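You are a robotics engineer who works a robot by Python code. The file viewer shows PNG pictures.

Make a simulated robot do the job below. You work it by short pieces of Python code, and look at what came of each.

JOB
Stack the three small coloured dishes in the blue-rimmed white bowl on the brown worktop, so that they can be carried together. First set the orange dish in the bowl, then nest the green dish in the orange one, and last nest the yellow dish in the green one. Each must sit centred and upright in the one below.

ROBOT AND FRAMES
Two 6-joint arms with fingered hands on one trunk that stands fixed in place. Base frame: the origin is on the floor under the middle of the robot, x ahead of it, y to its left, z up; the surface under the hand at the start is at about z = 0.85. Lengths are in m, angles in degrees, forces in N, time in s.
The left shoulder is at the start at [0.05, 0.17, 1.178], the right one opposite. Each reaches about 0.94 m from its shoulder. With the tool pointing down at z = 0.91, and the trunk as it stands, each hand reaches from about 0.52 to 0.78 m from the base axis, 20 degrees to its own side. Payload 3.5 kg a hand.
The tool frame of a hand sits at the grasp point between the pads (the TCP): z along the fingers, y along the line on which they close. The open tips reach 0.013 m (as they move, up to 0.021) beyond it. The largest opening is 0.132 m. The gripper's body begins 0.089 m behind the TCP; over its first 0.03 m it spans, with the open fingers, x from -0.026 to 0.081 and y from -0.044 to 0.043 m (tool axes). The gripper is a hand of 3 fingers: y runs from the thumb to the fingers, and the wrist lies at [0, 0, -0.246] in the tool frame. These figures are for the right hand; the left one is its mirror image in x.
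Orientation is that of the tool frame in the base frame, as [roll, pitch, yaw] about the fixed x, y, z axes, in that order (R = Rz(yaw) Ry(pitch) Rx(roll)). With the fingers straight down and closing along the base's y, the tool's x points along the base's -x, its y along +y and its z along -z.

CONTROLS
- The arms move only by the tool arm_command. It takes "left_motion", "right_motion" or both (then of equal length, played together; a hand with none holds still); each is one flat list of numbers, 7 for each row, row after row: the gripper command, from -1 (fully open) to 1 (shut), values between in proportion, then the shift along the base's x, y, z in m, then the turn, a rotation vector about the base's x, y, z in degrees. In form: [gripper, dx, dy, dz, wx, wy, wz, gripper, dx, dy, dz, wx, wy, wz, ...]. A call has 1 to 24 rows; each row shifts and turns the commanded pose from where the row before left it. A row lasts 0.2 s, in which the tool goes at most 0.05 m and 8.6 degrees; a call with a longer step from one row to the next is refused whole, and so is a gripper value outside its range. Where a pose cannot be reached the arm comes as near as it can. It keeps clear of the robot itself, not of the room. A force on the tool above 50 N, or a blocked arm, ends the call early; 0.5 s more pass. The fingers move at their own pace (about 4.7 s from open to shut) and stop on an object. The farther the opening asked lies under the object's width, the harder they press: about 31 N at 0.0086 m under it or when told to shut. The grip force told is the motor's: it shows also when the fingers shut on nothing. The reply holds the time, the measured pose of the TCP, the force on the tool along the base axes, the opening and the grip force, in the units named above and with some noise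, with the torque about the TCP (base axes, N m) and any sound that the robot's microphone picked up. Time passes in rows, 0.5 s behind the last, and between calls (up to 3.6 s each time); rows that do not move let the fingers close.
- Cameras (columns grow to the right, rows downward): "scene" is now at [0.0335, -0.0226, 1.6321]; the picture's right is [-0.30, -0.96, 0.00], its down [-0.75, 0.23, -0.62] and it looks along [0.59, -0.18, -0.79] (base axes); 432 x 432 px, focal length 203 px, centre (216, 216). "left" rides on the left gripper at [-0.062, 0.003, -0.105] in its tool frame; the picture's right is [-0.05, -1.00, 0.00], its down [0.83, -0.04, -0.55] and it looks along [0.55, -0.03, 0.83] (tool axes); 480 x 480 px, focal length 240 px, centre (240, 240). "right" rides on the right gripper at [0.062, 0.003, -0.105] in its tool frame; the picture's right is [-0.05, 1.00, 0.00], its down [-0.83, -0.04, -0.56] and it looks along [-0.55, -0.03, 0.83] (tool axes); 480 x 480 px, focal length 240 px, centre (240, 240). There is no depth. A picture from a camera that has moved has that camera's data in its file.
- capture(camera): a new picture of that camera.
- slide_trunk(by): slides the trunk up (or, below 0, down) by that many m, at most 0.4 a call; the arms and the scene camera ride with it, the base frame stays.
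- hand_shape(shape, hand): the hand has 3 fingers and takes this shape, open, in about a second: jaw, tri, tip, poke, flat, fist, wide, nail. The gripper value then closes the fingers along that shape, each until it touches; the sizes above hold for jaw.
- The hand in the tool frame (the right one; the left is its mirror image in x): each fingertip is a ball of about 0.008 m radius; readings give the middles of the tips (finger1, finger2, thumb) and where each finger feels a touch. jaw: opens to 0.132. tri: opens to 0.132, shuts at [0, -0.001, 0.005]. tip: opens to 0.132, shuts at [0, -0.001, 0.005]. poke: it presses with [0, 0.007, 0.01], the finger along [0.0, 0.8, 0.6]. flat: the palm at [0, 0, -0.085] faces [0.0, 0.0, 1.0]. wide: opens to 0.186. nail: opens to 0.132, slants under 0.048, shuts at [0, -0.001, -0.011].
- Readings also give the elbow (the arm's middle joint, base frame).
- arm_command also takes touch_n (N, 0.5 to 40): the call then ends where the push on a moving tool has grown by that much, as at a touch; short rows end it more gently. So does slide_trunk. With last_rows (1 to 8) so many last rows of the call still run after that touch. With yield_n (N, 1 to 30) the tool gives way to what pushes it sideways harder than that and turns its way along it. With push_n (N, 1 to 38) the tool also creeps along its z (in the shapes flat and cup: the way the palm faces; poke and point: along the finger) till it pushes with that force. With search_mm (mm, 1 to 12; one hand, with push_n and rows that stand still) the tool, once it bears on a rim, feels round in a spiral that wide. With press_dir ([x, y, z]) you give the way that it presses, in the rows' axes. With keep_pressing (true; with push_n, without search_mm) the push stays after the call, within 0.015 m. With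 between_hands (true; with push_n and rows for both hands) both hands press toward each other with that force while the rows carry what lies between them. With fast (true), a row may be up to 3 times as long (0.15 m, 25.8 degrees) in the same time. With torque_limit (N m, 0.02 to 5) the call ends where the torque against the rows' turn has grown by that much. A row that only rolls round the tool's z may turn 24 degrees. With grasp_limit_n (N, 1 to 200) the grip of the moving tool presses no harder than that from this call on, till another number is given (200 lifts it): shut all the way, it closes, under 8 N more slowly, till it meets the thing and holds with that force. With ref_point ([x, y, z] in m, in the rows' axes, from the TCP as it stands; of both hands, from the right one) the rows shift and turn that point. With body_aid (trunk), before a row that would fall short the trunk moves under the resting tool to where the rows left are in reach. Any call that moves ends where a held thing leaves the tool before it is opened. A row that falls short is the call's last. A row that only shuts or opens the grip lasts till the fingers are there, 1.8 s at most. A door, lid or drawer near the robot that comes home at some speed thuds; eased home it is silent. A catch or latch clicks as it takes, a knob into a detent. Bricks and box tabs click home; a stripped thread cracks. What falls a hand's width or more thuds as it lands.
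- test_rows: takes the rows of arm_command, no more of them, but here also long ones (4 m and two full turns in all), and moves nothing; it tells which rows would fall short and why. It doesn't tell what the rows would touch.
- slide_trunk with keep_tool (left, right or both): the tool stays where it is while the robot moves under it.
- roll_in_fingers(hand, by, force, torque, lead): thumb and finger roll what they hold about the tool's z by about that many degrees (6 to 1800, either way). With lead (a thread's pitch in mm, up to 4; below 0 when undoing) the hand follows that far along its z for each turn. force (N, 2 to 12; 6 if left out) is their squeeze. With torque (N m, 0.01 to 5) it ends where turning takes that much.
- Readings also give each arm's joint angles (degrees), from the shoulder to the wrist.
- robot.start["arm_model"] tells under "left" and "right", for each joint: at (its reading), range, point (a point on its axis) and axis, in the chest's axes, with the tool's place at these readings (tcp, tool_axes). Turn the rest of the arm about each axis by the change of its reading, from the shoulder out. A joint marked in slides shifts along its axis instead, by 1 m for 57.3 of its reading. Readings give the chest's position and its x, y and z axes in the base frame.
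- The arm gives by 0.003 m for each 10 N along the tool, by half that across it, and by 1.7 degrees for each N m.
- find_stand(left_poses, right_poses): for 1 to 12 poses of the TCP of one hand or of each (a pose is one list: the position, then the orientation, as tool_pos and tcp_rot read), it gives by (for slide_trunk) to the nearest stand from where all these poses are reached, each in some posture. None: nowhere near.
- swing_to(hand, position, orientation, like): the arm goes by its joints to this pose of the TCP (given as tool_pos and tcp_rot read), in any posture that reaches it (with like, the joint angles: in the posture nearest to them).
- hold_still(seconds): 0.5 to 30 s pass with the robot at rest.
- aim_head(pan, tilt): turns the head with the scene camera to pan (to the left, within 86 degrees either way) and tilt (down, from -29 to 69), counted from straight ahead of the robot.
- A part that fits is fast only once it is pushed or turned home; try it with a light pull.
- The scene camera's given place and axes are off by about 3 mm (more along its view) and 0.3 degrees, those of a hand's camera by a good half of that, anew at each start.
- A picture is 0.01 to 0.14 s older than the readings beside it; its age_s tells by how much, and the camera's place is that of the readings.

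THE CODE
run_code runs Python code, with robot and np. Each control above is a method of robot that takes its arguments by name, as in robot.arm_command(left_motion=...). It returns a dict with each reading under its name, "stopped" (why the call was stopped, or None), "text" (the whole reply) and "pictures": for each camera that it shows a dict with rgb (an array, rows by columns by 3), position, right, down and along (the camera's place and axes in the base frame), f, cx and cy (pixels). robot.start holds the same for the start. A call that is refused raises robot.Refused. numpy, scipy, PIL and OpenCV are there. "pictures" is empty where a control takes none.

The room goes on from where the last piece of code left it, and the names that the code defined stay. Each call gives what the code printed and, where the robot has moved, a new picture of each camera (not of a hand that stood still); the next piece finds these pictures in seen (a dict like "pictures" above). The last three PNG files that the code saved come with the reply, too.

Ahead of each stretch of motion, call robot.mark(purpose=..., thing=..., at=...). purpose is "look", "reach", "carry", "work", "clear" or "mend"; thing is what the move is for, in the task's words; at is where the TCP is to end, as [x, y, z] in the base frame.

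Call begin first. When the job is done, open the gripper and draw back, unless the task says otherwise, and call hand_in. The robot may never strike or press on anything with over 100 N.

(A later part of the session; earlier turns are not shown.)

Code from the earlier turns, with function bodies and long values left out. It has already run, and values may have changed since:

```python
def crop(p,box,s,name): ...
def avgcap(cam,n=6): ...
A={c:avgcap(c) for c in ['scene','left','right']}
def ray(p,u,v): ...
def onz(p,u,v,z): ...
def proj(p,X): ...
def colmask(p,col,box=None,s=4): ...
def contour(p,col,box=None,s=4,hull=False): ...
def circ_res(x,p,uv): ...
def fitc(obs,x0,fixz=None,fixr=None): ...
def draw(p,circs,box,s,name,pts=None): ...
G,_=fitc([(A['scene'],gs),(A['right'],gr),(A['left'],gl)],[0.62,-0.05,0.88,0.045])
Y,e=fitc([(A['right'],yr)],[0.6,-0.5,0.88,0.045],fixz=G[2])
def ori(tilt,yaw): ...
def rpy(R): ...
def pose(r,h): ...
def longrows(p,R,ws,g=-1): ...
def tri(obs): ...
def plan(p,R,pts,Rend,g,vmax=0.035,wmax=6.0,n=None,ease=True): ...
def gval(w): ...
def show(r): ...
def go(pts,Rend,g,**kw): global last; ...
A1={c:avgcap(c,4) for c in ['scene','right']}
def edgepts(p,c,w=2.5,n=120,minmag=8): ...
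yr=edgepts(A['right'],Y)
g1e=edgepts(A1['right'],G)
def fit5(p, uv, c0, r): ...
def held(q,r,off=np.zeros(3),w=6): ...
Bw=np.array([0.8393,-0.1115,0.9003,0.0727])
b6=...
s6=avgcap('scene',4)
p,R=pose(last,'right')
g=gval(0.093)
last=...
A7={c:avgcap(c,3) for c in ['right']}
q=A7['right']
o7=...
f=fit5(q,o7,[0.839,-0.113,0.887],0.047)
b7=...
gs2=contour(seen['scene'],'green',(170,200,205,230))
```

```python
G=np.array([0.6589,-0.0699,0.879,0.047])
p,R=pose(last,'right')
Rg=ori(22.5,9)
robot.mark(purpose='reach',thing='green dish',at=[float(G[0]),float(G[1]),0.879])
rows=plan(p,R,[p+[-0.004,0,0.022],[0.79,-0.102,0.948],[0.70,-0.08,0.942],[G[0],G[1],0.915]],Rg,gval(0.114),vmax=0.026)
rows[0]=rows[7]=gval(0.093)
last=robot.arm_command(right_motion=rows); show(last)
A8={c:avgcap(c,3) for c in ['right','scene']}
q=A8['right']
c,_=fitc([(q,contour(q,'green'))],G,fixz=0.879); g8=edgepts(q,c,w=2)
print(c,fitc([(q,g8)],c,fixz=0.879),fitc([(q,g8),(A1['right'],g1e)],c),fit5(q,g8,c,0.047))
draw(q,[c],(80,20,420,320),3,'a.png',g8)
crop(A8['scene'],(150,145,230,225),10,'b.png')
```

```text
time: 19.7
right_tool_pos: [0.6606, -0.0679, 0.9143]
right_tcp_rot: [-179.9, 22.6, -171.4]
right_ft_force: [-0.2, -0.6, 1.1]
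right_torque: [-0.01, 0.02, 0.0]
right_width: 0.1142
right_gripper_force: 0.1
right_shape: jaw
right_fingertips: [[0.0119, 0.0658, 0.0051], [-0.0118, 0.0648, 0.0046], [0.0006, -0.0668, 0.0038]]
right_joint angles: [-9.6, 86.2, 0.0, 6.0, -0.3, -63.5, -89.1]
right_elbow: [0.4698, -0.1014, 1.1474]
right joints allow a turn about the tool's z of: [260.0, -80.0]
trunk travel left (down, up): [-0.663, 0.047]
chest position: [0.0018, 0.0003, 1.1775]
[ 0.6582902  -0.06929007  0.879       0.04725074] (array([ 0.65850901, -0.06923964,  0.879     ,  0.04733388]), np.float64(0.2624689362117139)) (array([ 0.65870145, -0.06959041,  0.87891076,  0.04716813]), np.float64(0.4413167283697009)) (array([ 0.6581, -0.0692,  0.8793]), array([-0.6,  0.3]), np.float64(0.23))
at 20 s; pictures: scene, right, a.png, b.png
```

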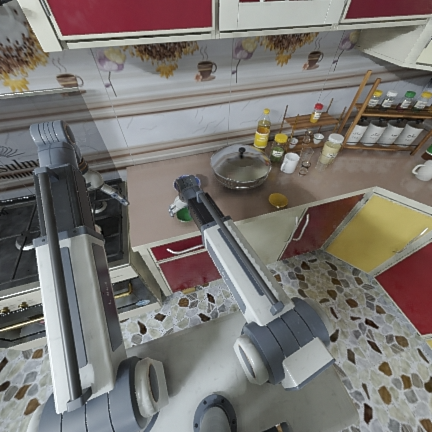

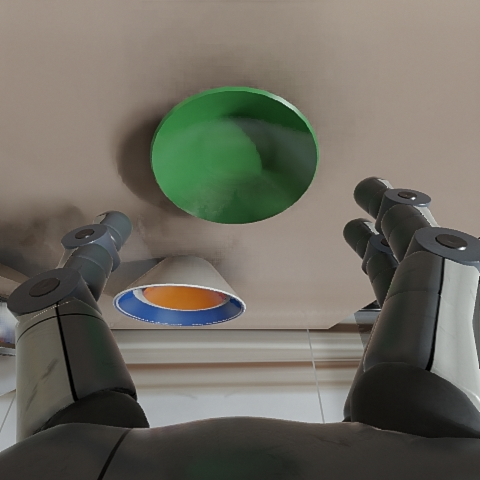

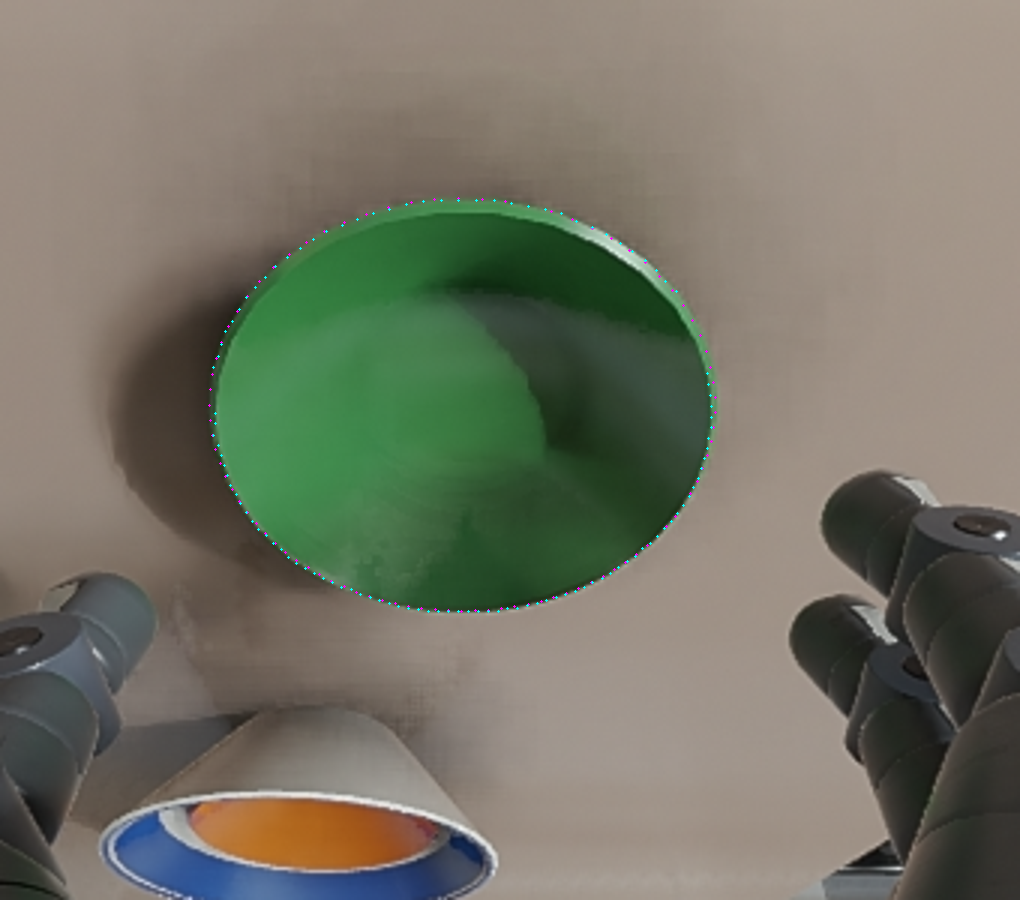

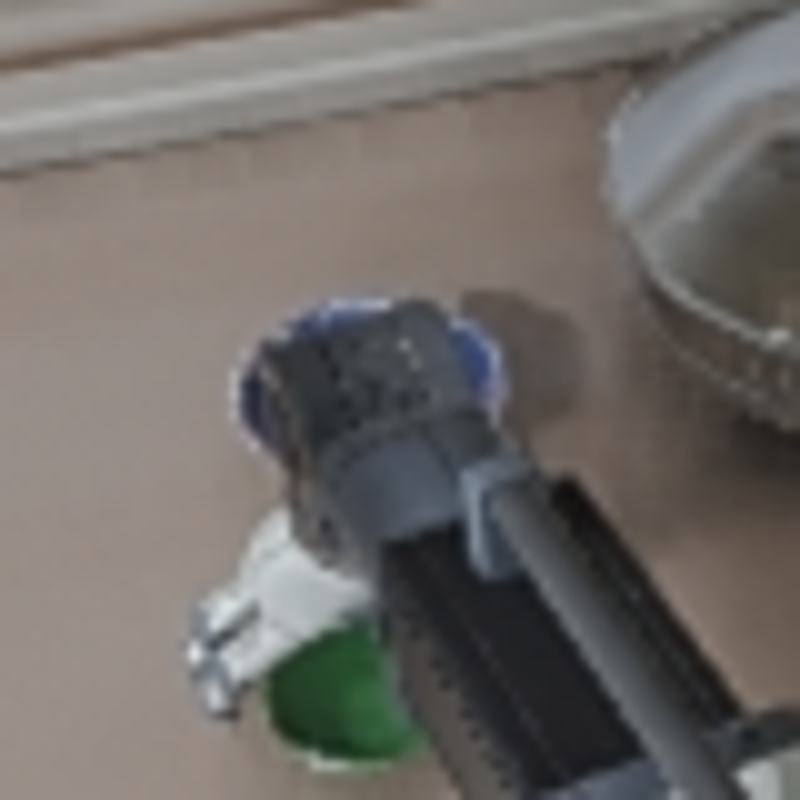

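```python
G=np.array([0.6585,-0.0693,0.879,0.047])
def grasp(C,col,Rg):
    global last
    go([[C[0],C[1],0.8793]],Rg,gval(0.114),vmax=0.012)
    q=last['pictures'].get('right') or avgcap('right',1)
    c,_=fitc([(q,contour(q,col))],C,fixz=0.879); print('seen',c)
    p,R=pose(last,'right')
    if np.linalg.norm(c[:2]-p[:2])<0.0035 and abs(p[2]-0.879)<0.002 and not last['stopped']:
        last=robot.arm_command(right_motion=[1,0,0,0,0,0,0],grasp_limit_n=8); show(last)
    q=avgcap('right',3); f,e,c=held(q,last,w=5); print(f)
    draw(q,[c],(80,100,420,320),3,'a.png',e)
grasp(G,'green',Rg)
```

```text
time: 20.9
right_tool_pos: [0.6586, -0.0696, 0.8797]
right_tcp_rot: [179.4, 22.8, -171.0]
right_ft_force: [0.6, -1.1, -0.4]
right_torque: [-0.04, -0.01, 0.03]
right_width: 0.1142
right_gripper_force: 0.0
right_shape: jaw
right_fingertips: [[0.0119, 0.0658, 0.0051], [-0.0118, 0.0648, 0.0046], [0.0006, -0.0668, 0.0038]]
right_joint angles: [-9.1, 82.3, 0.0, 6.0, 0.6, -59.5, -90.2]
right_elbow: [0.4652, -0.1016, 1.119]
right joints allow a turn about the tool's z of: [260.0, -80.0]
trunk travel left (down, up): [-0.663, 0.047]
chest position: [0.0018, 0.0003, 1.1775]
seen [ 0.65929855 -0.07085572  0.879       0.0475602 ]
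time: 23.0
right_tool_pos: [0.6587, -0.0696, 0.8802]
right_tcp_rot: [179.5, 22.8, -171.0]
right_ft_force: [0.8, -0.2, 0.1]
right_mean force: [0.24, 0.03, -0.01]
right_torque: [-0.02, -0.05, 0.0]
right_width: 0.0823
right_gripper_force: 7.9
right_shape: jaw
right_fingertips: [[0.0117, 0.0458, 0.0044], [-0.0119, 0.0506, 0.0049], [-0.0001, -0.0542, 0.0039]]
right_touch: [[0.009, 0.0427, -0.0005], [-0.009, 0.0447, 0.0048], [0.0015, -0.0475, 0.0009]]
right_joint angles: [-9.1, 82.3, 0.0, 6.0, 0.6, -59.5, -90.1]
right_elbow: [0.4652, -0.1016, 1.119]
right joints allow a turn about the tool's z of: [260.0, -80.0]
trunk travel left (down, up): [-0.663, 0.047]
chest position: [0.0018, 0.0003, 1.1775]
(array([ 0.6598, -0.0714,  0.8795]), array([0.5, 0.3]), np.float64(0.24))
at 23 s; pictures: scene, right, a.png
```

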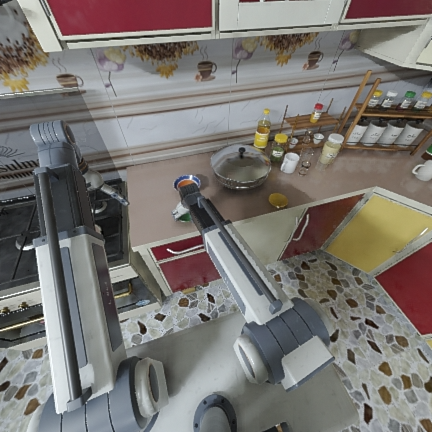

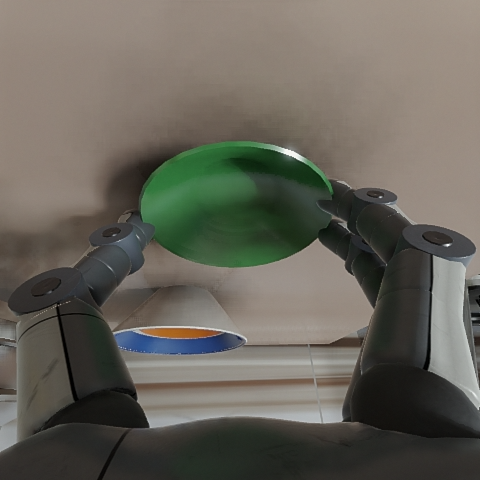

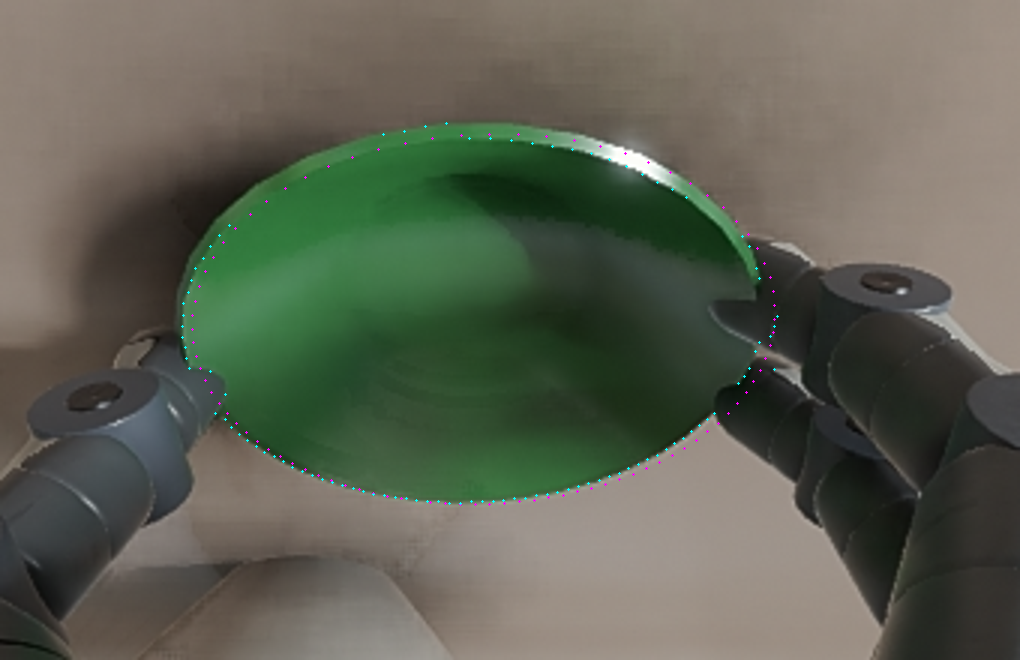

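```python
p,R=pose(last,'right')
Rp=ori(22.8,4.3)
Bw=np.array([0.8395,-0.1135,0.9003,0.0727])
robot.mark(purpose='carry',thing='green dish',at=[float(Bw[0]),float(Bw[1]),0.908])
go([p+[0.003,-0.001,0.03],[0.71,-0.083,0.948],[0.78,-0.10,0.956],[Bw[0],Bw[1]+0.001,0.948]],Rp,1,vmax=0.026)
A9={c:avgcap(c,4) for c in ['right']}
q=A9['right']
f,e,c=held(q,last,off=np.array([0,-0.0015,0.001]),w=4);print(f)
draw(q,[c,Bw,[Bw[0],Bw[1],0.888,0.047]],(80,10,420,290),3,'a.png',e)
```

```text
time: 25.6
right_tool_pos: [0.8381, -0.1136, 0.9467]
right_tcp_rot: [-179.7, 22.7, -175.7]
right_ft_force: [-0.5, 0.4, -0.7]
right_torque: [0.02, -0.01, -0.04]
right_width: 0.0812
right_gripper_force: 7.9
right_shape: jaw
right_fingertips: [[0.0117, 0.0458, 0.0044], [-0.0115, 0.05, 0.0048], [-0.0001, -0.0542, 0.0039]]
right_touch: [[0.0085, 0.0413, -0.0006], [-0.008, 0.0454, 0.0058], [0.001, -0.0483, 0.0006]]
right_joint angles: [-4.2, 89.8, 0.0, 15.8, -0.3, -67.2, -90.0]
right_elbow: [0.6425, -0.1271, 1.1742]
right joints allow a turn about the tool's z of: [260.0, -80.0]
trunk travel left (down, up): [-0.663, 0.047]
chest position: [0.0021, 0.0002, 1.1775]
(array([ 0.8389, -0.1147,  0.9442]), array([2.2, 0.4]), np.float64(0.44))
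at 26 s; pictures: scene, right, a.png
```

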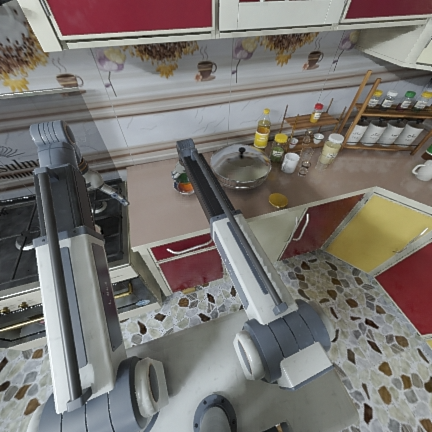

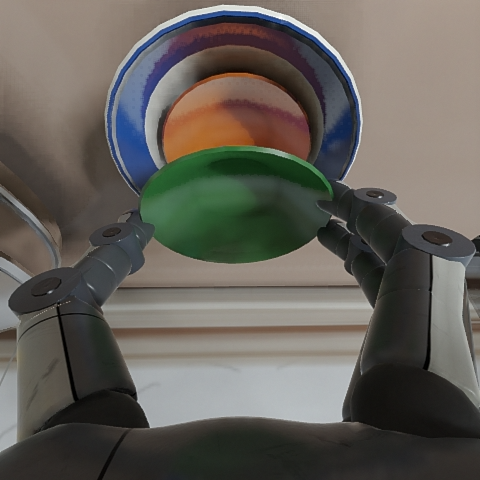

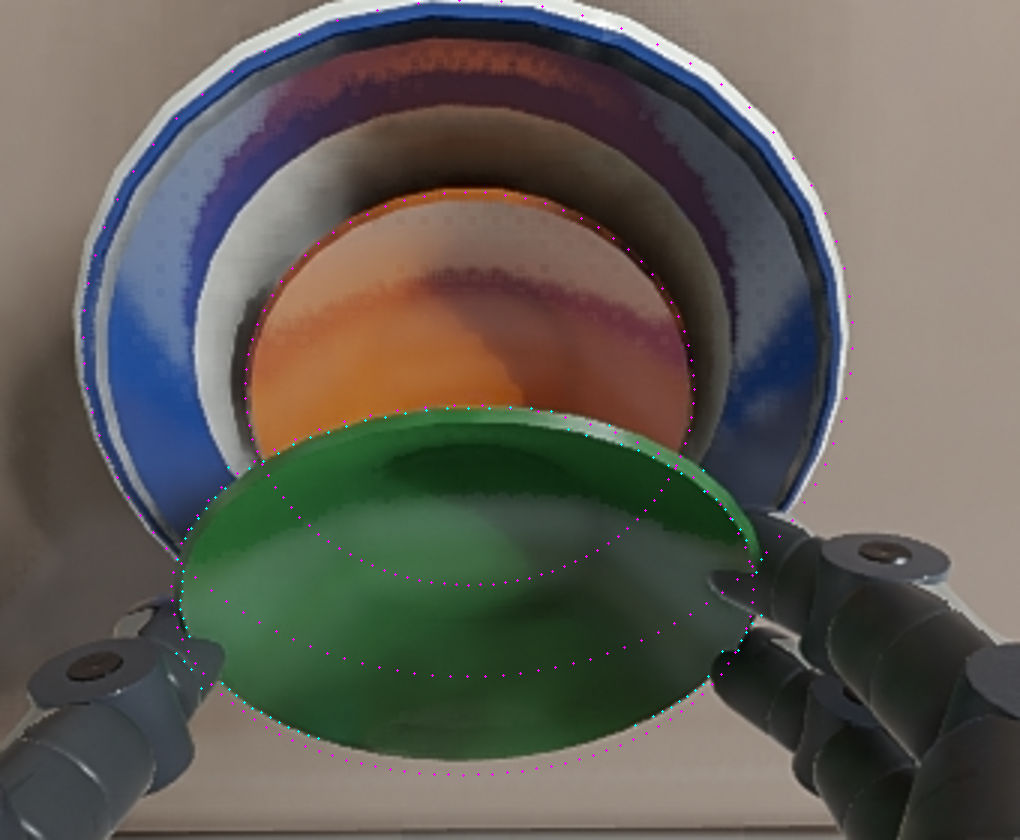

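```python
gg=np.array([[178,590],[190,535],[230,484],[300,438],[380,413],[470,405],[560,412],[640,433],[700,467],[745,515],[760,555],[715,675],[670,710],[600,741],[530,756],[465,760],[400,756],[330,738],[270,712],[225,682]])/3+[80,10]
print(fit5(q,gg,c,0.047))
o9=np.array([[258,455],[247,390],[258,325],[295,262],[350,217],[410,193],[470,187],[530,193],[600,225],[655,277],[685,335],[694,400],[685,450]])/3+[80,10]
print(fitc([(q,o9)],[0.839,-0.113,0.887,0.047],fixr=0.047),fit5(q,o9,[0.839,-0.113,0.887],0.047))
b9=np.array([[172,560],[115,490],[85,410],[73,330],[85,240],[118,160],[170,92],[240,40],[325,3],[600,5],[700,52],[770,120],[815,195],[842,270],[849,345],[835,430],[795,505]])/3+[80,10]
print(fitc([(q,b9)],Bw,fixz=0.9003))
crop(seen['right'],(120,120,380,290),4,'a.png')
```

```text
(array([ 0.8374, -0.1137,  0.9448]), array([2.6, 0.4]), np.float64(0.21))
(array([ 0.83935568, -0.11352471,  0.88636376,  0.047     ]), np.float64(0.38896699829983783)) (array([ 0.8397, -0.1135,  0.8884]), array([-4.4, -0.9]), np.float64(0.06))
(array([ 0.83757819, -0.11480212,  0.9003    ,  0.07248623]), np.float64(0.383881538636828))
at 26 s; pictures: a.png
```

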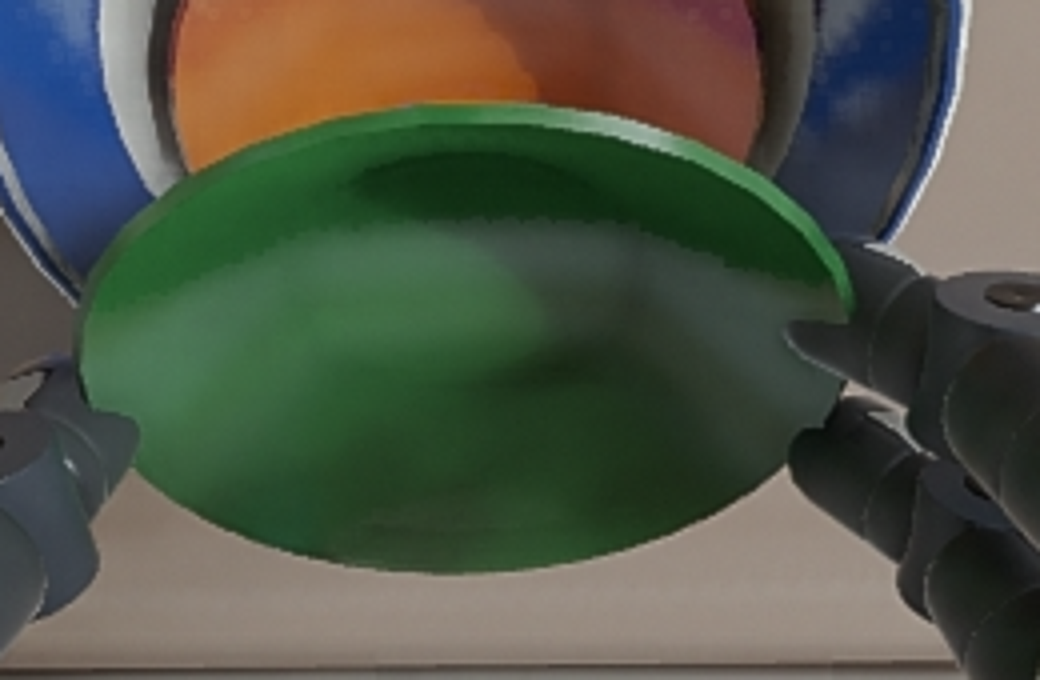

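```python
Rp=ori(25.2,4.3)
tgt=[0.8393,-0.1142,0.909]
robot.mark(purpose='carry',thing='green dish',at=tgt)
go([tgt],Rp,1,vmax=0.008,touch_n=2.5)
q=avgcap('right',3)
print(fit5(q,gg,tgt,0.047))
draw(q,[[0.838,-0.1145,0.9003,0.0727],[0.8393,-0.1135,0.8875,0.047]],(60,40,420,300),3,'a.png',gg)
```

```text
time: 27.6
right_tool_pos: [0.8424, -0.1133, 0.9086]
right_tcp_rot: [179.6, 24.8, -176.0]
right_ft_force: [0.7, 0.9, 0.2]
right_torque: [0.01, 0.0, 0.02]
right_width: 0.0812
right_gripper_force: 8.3
right_shape: jaw
right_fingertips: [[0.0117, 0.0458, 0.0044], [-0.0115, 0.05, 0.0048], [-0.0001, -0.0542, 0.0039]]
right_touch: [[0.009, 0.0421, -0.0013], [-0.0073, 0.045, 0.0052], [0.0011, -0.0473, 0.0009]]
right_joint angles: [-3.9, 86.4, 0.0, 15.5, 0.5, -61.5, -90.3]
right_elbow: [0.6371, -0.1315, 1.14]
right joints allow a turn about the tool's z of: [260.0, -80.0]
trunk travel left (down, up): [-0.663, 0.047]
chest position: [0.0021, 0.0002, 1.1775]
(array([ 0.8405, -0.1135,  0.9078]), array([ 0.4, -0.3]), np.float64(0.21))
at 28 s; pictures: scene, right, a.png
```

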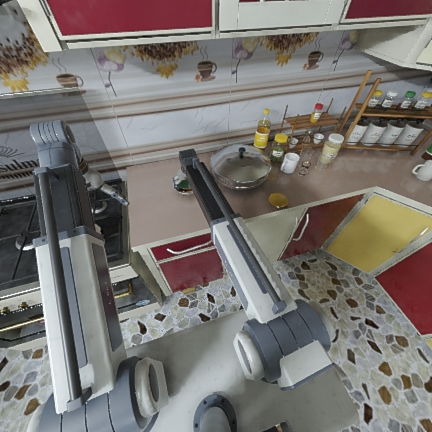

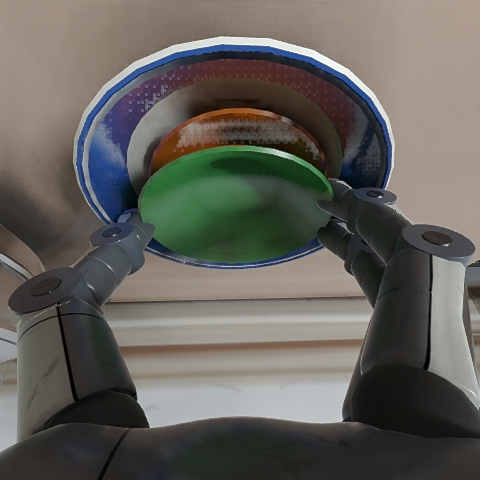

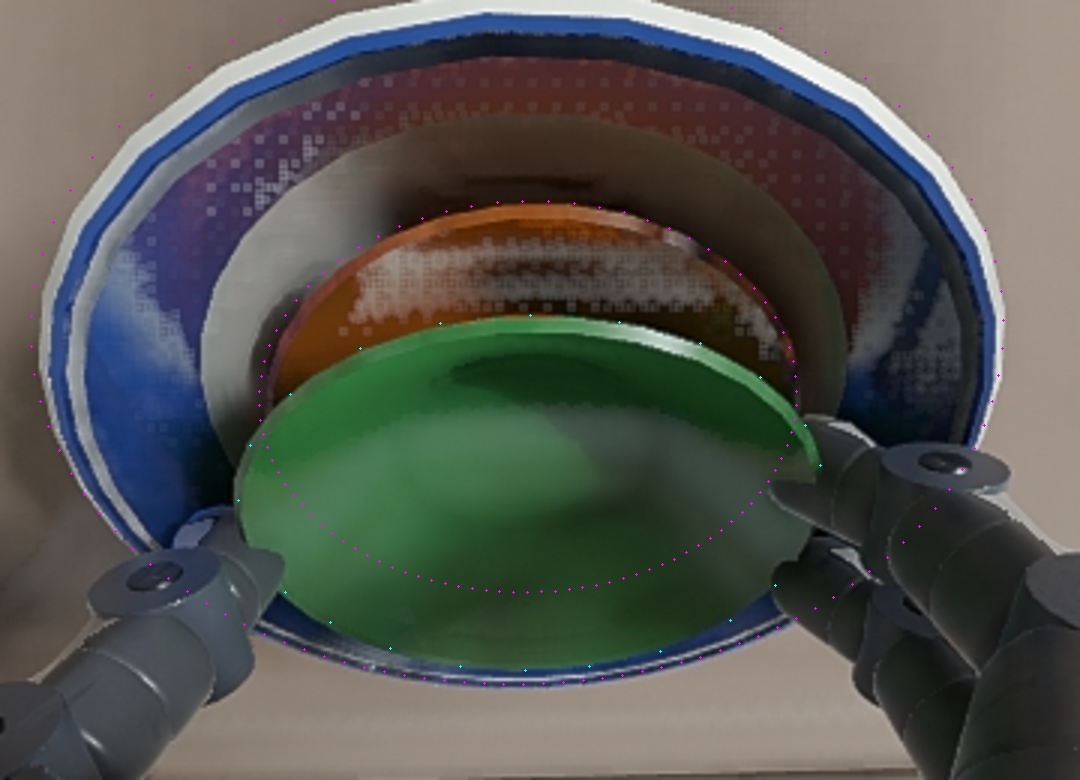

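```python
p,R=pose(last,'right')
robot.mark(purpose='clear',thing='green dish',at=[float(p[0]),float(p[1]),float(p[2]+0.002)])
g=gval(0.093)
last=robot.arm_command(right_motion=[g,-0.0003,0,0.0007,0,0,0, g,-0.0003,0,0.0008,0,0,0, g,0,0,0.0007,0,0,0, g,0,0,0,0,0,0]); show(last)
A10={c:avgcap(c,3) for c in ['right']}
q=A10['right']
cg=contour(q,'green');c,_=fitc([(q,cg)],[0.84,-0.1135,0.896,0.047],fixr=0.047);print(c,fit5(q,cg,c,0.047))
draw(q,[c],(60,40,420,300),3,'a.png')
```

```text
time: 29.4
right_tool_pos: [0.8409, -0.1135, 0.9119]
right_tcp_rot: [179.6, 24.8, -176.0]
right_ft_force: [0.2, 0.9, -0.3]
right_torque: [-0.03, 0.01, -0.03]
right_width: 0.0924
right_gripper_force: 0.1
right_shape: jaw
right_fingertips: [[0.0125, 0.0511, 0.0047], [-0.0122, 0.055, 0.0055], [-0.0003, -0.0605, 0.0041]]
right_touch: [-, -, [0.0057, -0.0668, 0.0119]]
right_joint angles: [-4.0, 86.6, 0.0, 15.4, 0.4, -61.7, -90.3]
right_elbow: [0.6393, -0.1283, 1.143]
right joints allow a turn about the tool's z of: [260.0, -80.0]
trunk travel left (down, up): [-0.663, 0.047]
chest position: [0.002, 0.0004, 1.1775]
[ 0.82557474 -0.12450088  0.91591678  0.047     ] (array([ 0.8219, -0.1278,  0.9178]), array([ 0.3, -7.6]), np.float64(6.73))
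at 29 s; pictures: scene, right, a.png
```

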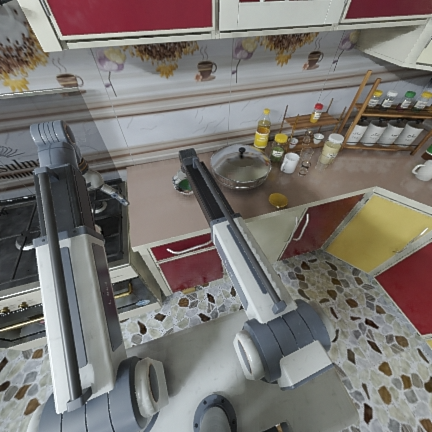

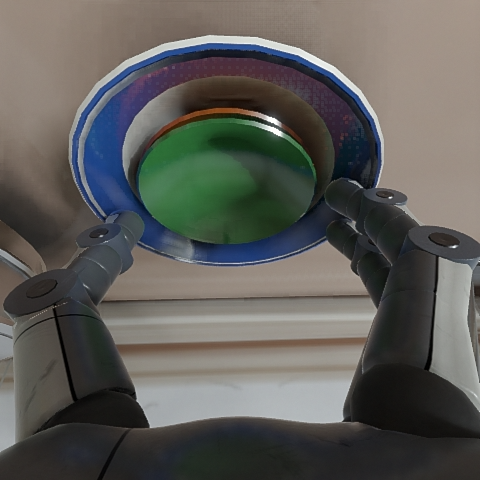

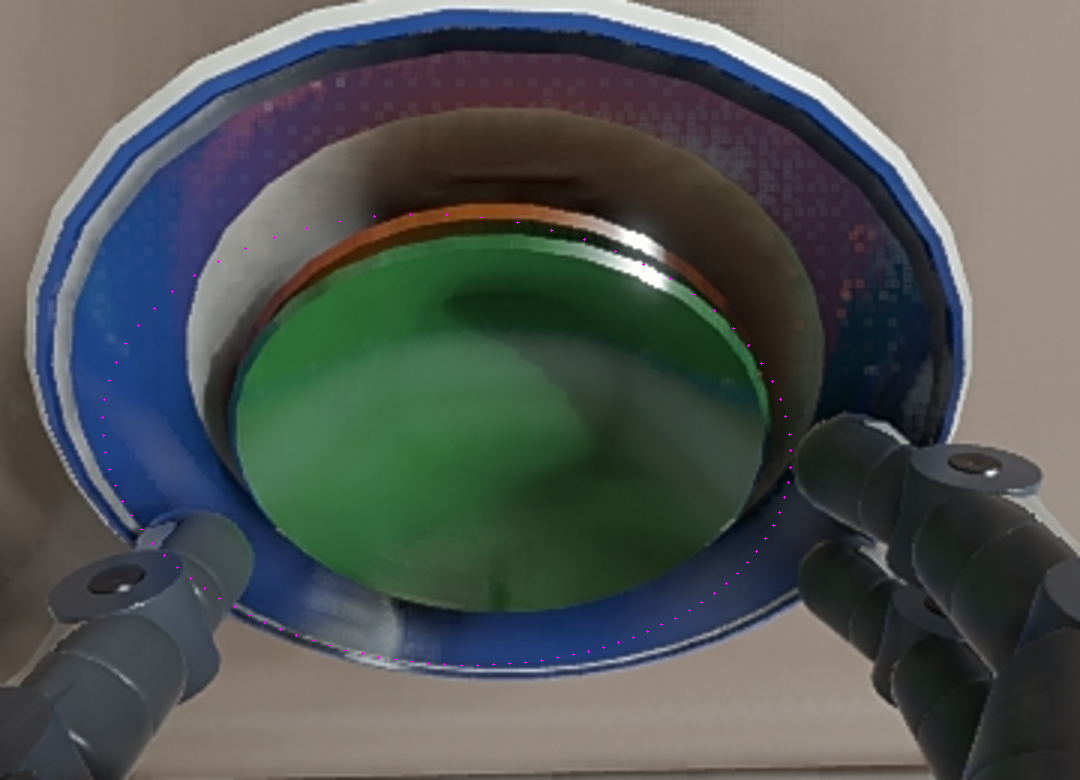

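```python
g10=np.array([[229,425],[243,362],[290,298],[360,258],[440,238],[510,233],[590,246],[660,272],[720,315],[758,368],[770,420],[760,478],[725,535],[665,580],[590,604],[505,612],[420,605],[340,578],[275,528],[240,475]])/3+[60,40]
f=fit5(q,g10,[0.84,-0.117,0.895],0.047);print('green',f)
o10=np.array([[258,325],[300,275],[360,232],[430,208],[500,202],[570,211],[640,234],[700,275],[728,305]])/3+[60,40]
print('orange',fitc([(q,o10)],[0.84,-0.117,0.887,0.047],fixz=0.887,fixr=0.047))
b10=np.array([[125,545],[70,480],[35,400],[26,315],[55,215],[110,135],[190,65],[310,12],[630,2],[720,22],[820,78],[900,148],[950,225],[972,300],[968,380],[955,435],[770,622],[650,665],[520,680],[380,668],[260,632]])/3+[60,40]
print('bowl',fitc([(q,b10)],Bw,fixz=0.9003))
if np.hypot(*f[1])<5:
    Y,_=fitc([(A['right'],yr)],Y,fixz=0.879);print(Y)
    p,R=pose(last,'right')
    Rg=ori(23,-25)
    robot.mark(purpose='reach',thing='yellow dish',at=[float(Y[0]),float(Y[1]),0.879])
    rows=plan(p,R,[p+[-0.004,0,0.025],[0.755,-0.165,0.97],[0.645,-0.33,0.975],[0.612,-0.495,0.948],[Y[0],Y[1],0.915]],Rg,gval(0.114),vmax=0.034)
    rows[0]=rows[7]=gval(0.093)
    t=robot.test_rows(right_motion=rows)['text'];print(t)
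    if t.startswith('every row'):
        last=robot.arm_command(right_motion=rows); show(last)
        A11={c:avgcap(c,3) for c in ['right','scene']}
        q=A11['right']
        c,_=fitc([(q,contour(q,'yellow'))],Y,fixz=0.879); y11=edgepts(q,c,w=2)
        print(c,fitc([(q,y11)],c,fixz=0.879),fit5(q,y11,c,0.047))
        draw(q,[c],(80,20,420,320),3,'a.png',y11)
        crop(A11['scene'],(150,145,230,225),10,'b.png')
```

```text
green (array([ 0.8408, -0.1184,  0.8945]), array([-0.7, -0.1]), np.float64(0.25))
orange (array([ 0.84100836, -0.11824007,  0.887     ,  0.047     ]), np.float64(0.5172529724217352))
bowl (array([ 0.84003501, -0.11697493,  0.9003    ,  0.07339308]), np.float64(0.35272441735645516))
[ 0.61051105 -0.53469312  0.879       0.047855  ]
every row is in reach
right fingertips at the last pose, as now bent (base frame): [[0.623, -0.484, 0.905], [0.645, -0.49, 0.915], [0.586, -0.589, 0.911]]
time: 34.2
right_tool_pos: [0.6097, -0.5355, 0.9127]
right_tcp_rot: [-179.9, 22.8, 155.3]
right_ft_force: [-0.5, 0.3, -0.3]
right_torque: [0.0, -0.02, -0.02]
right_width: 0.1131
right_gripper_force: 0.1
right_shape: jaw
right_fingertips: [[0.0114, 0.0648, 0.0047], [-0.0117, 0.0648, 0.0045], [-0.0001, -0.0655, 0.0039]]
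right_joint angles: [34.5, 86.3, 0.0, 8.8, 4.1, -63.7, -100.8]
right_elbow: [0.4403, -0.4372, 1.1485]
right joints allow a turn about the tool's z of: [270.0, -70.0]
trunk travel left (down, up): [-0.663, 0.047]
chest position: [0.0005, -0.0014, 1.1772]
[ 0.6089576  -0.53623664  0.879       0.04702963] (array([ 0.60928997, -0.53613067,  0.879     ,  0.04753929]), np.float64(0.1705979476327965)) (array([ 0.6084, -0.5357,  0.88  ]), array([-0.2,  0.3]), np.float64(0.14))
at 34 s; pictures: scene, right, a.png, b.png
```

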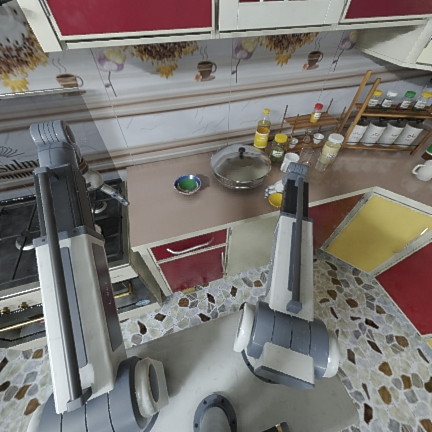

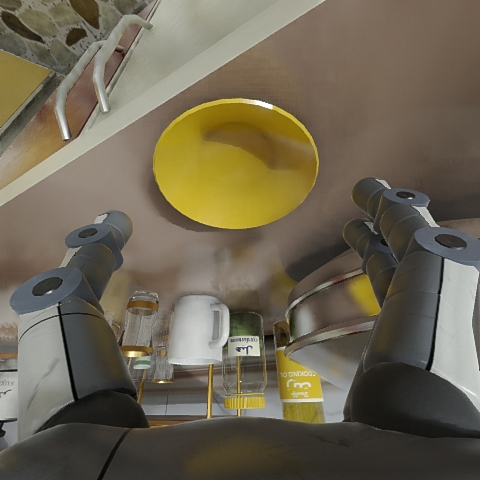

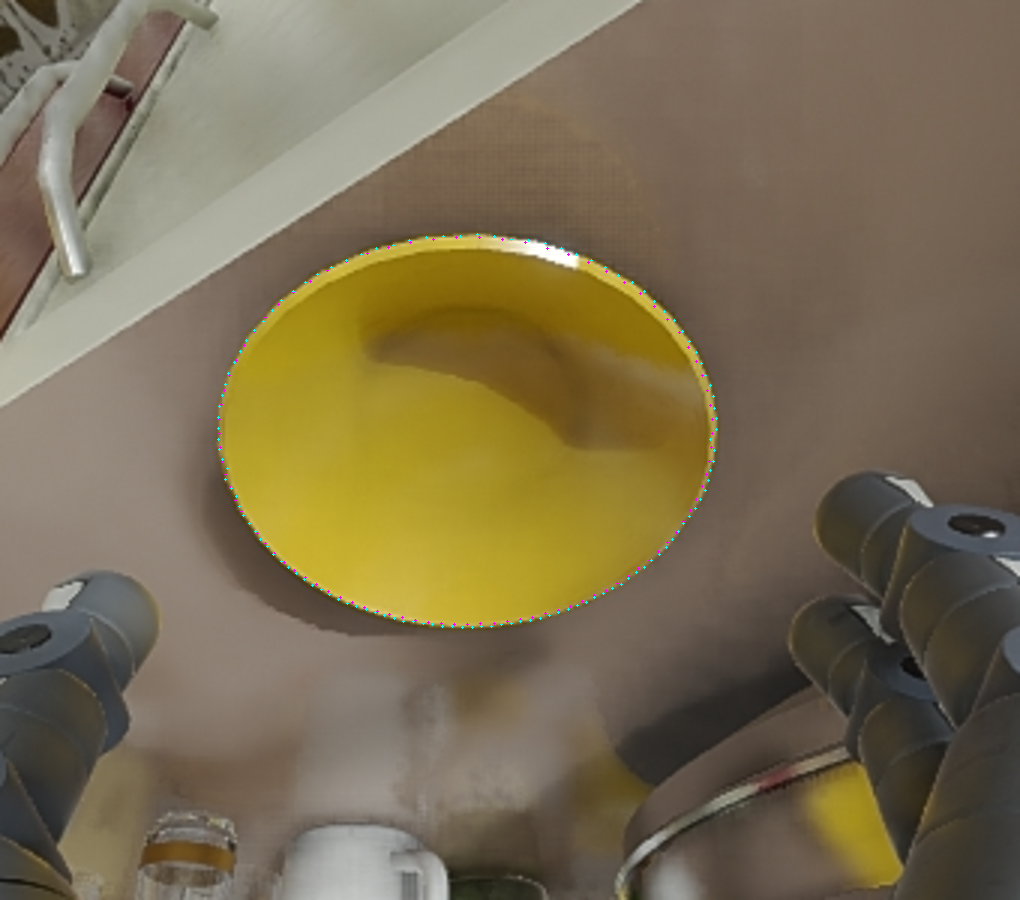

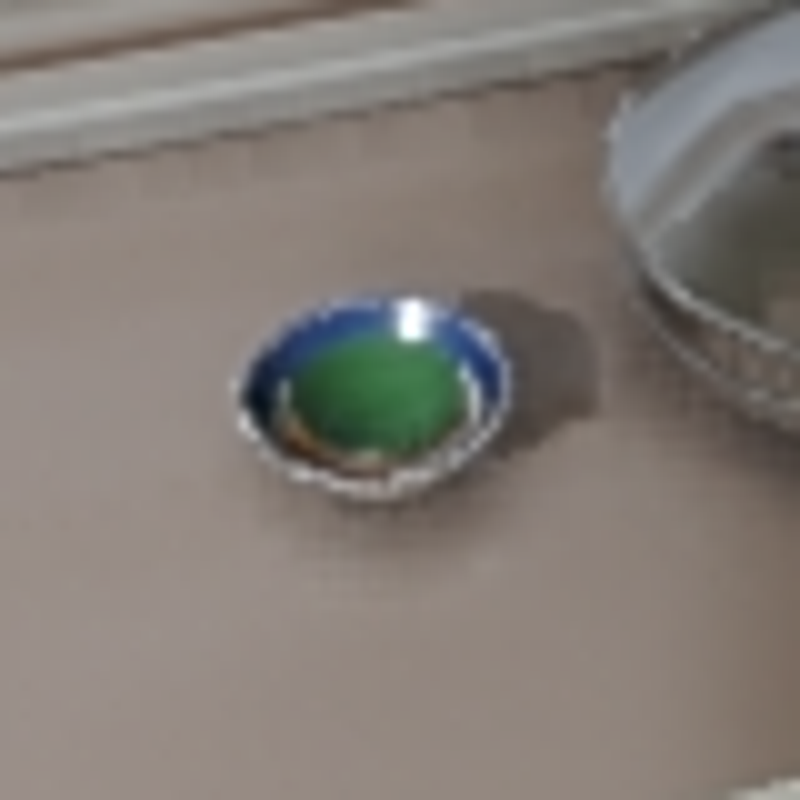

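```python
Y=np.array([0.6089,-0.5358,0.879,0.047])
def grasp(C,col,Rg,z):
    global last
    go([[C[0],C[1],z]],Rg,gval(0.114),vmax=0.012)
    q=last['pictures'].get('right') or avgcap('right',1)
    c,_=fitc([(q,contour(q,col))],C,fixz=0.879); print('seen',c)
    p,R=pose(last,'right')
    if np.linalg.norm(c[:2]-p[:2])<0.0035 and abs(p[2]-z)<0.002 and not last['stopped']:
        last=robot.arm_command(right_motion=[1,0,0,0,0,0,0],grasp_limit_n=8); show(last)
    q=avgcap('right',3); f,e,c=held(q,last,w=5); print(f)
    draw(q,[c],(80,100,420,320),3,'a.png',e)
grasp(Y,'yellow',Rg,0.8785)
```

```text
time: 35.5
right_tool_pos: [0.6081, -0.5346, 0.8799]
right_tcp_rot: [179.9, 23.4, 154.9]
right_ft_force: [0.9, -0.4, -0.6]
right_torque: [0.0, -0.03, -0.01]
right_width: 0.1131
right_gripper_force: 0.0
right_shape: jaw
right_fingertips: [[0.0114, 0.0648, 0.0047], [-0.0117, 0.0648, 0.0045], [-0.0001, -0.0655, 0.0039]]
right_joint angles: [34.5, 83.0, 0.0, 8.8, 4.2, -59.9, -100.6]
right_elbow: [0.4391, -0.4359, 1.1204]
right joints allow a turn about the tool's z of: [270.0, -70.0]
trunk travel left (down, up): [-0.663, 0.047]
chest position: [0.0005, -0.0015, 1.1772]
seen [ 0.60875485 -0.53429526  0.879       0.0464259 ]
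time: 37.5
right_tool_pos: [0.6079, -0.5346, 0.8796]
right_tcp_rot: [179.9, 23.4, 154.9]
right_ft_force: [-0.1, 0.3, 1.4]
right_mean force: [0.04, 0.11, 0.14]
right_torque: [-0.06, -0.01, 0.04]
right_width: 0.082
right_gripper_force: 7.6
right_shape: jaw
right_fingertips: [[0.0123, 0.0464, 0.0049], [-0.0114, 0.0498, 0.0048], [-0.0002, -0.0529, 0.0034]]
right_touch: [[0.0076, 0.0427, 0.0011], [-0.0099, 0.0442, 0.0064], [-0.0008, -0.0467, 0.0033]]
right_joint angles: [34.5, 82.9, 0.0, 8.8, 4.2, -59.8, -100.6]
right_elbow: [0.4356, -0.4333, 1.1222]
right joints allow a turn about the tool's z of: [270.0, -70.0]
trunk travel left (down, up): [-0.663, 0.047]
chest position: [0.0004, -0.0014, 1.1772]
(array([ 0.6095, -0.5355,  0.8786]), array([-0.1,  0.4]), np.float64(0.22))
at 38 s; pictures: scene, right, a.png
```

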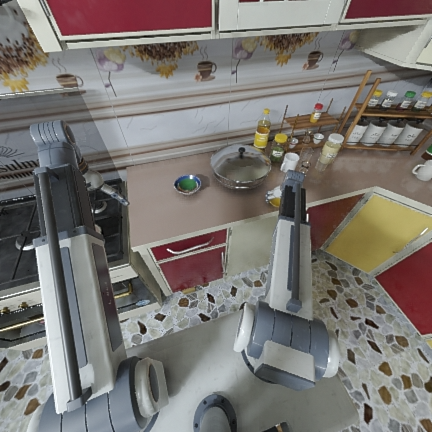

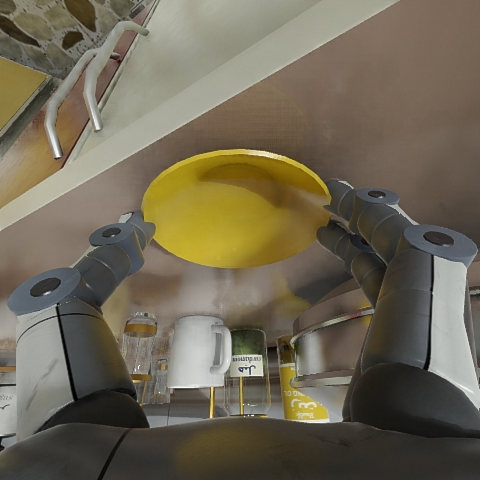

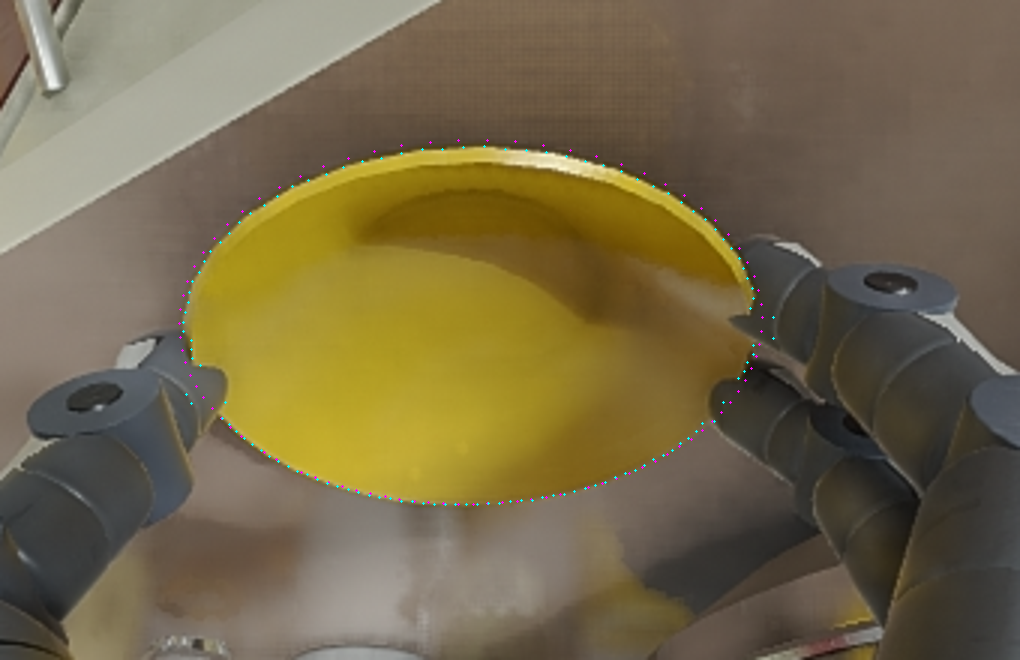

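```python
robot.mark(purpose='carry',thing='yellow dish',at=[0.840,-0.118,0.908])
p,R=pose(last,'right')
go([p+[0.002,0.004,0.025],p+[0.006,0.02,0.04]],R,1,n=4)
q=last['pictures'].get('right') or avgcap('right',1)
f,e,c=held(q,last,off=np.array([-0.001,0,0.002]),w=6);print(f)
T=last['right_touch'];print(T)
ok=np.hypot(*f[1])<5 and abs(f[0][2]-last['right_tool_pos'][2])<0.0035 and last['right_width']>0.078 and not last['stopped']
if ok:
    Rp=ori(23.4+max(0,min(3,np.hypot(*f[1]))),4)
    go([[0.622,-0.45,0.937],[0.645,-0.33,0.947],[0.745,-0.175,0.958],[0.839,-0.118,0.95]],Rp,1,vmax=0.03)
    q=avgcap('right',3)
    f,e,c=held(q,last,off=np.array([-0.001,0,0.002]),w=6);print(f)
draw(q,[c,[0.8405,-0.1183,0.8945,0.047]],(80,10,420,290),3,'a.png',e)
```

```text
time: 38.9
right_tool_pos: [0.6151, -0.5159, 0.9194]
right_tcp_rot: [179.9, 23.4, 154.9]
right_ft_force: [0.0, -0.6, 0.1]
right_torque: [0.01, 0.02, 0.02]
right_width: 0.0519
right_gripper_force: 0.0
right_shape: jaw
right_fingertips: [[0.0112, 0.0318, 0.0051], [-0.0112, 0.0335, 0.0049], [0.0003, -0.0356, 0.0043]]
right_joint angles: [32.5, 86.9, 0.0, 8.3, 3.2, -63.6, -98.1]
right_elbow: [0.4418, -0.4204, 1.1519]
right joints allow a turn about the tool's z of: [270.0, -70.0]
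trunk travel left (down, up): [-0.663, 0.047]
chest position: [0.0005, -0.0014, 1.1772]
stopped in row 4 (right hand): the held thing left the tool; the commanded pose is now the measured one
(array([ 0.6199, -0.5176,  0.9156]), array([-2.1,  6.8]), np.float64(1.74))
Traceback (most recent call last):
  File "code26", line 7, in <module>
    T=last['right_touch'];print(T)
      ~~~~^^^^^^^^^^^^^^^
KeyError: 'right_touch'
at 40 s; pictures: scene, right
```

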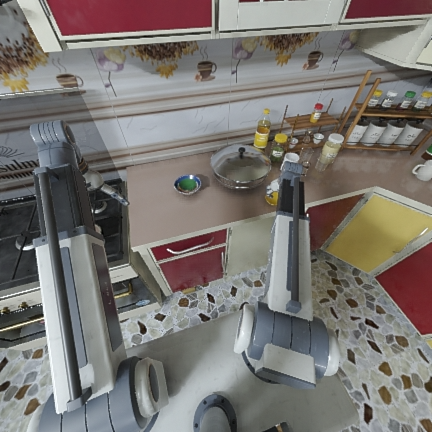

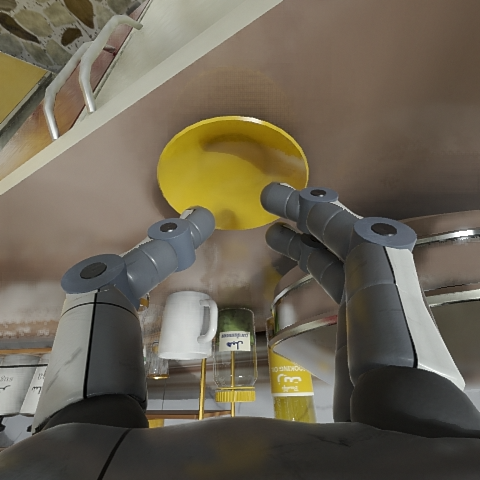

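```python
q=avgcap('right',3)
c,_=fitc([(q,contour(q,'yellow'))],[0.63,-0.52,0.879,0.047],fixz=0.879); y12=edgepts(q,c,w=2)
print(c,fitc([(q,y12)],c,fixz=0.879),fit5(q,y12,c,0.047))
draw(q,[c],(80,20,420,320),3,'a.png',y12)
crop(avgcap('scene',3),(230,140,330,230),9,'b.png')
```

```text
[ 0.62391521 -0.52377169  0.879       0.0468896 ] (array([ 0.62465469, -0.52386887,  0.879     ,  0.04757747]), np.float64(0.20275807781078173)) (array([ 0.6235, -0.5232,  0.8803]), array([-0.1,  0.1]), np.float64(0.19))
at 41 s; pictures: a.png, b.png
```

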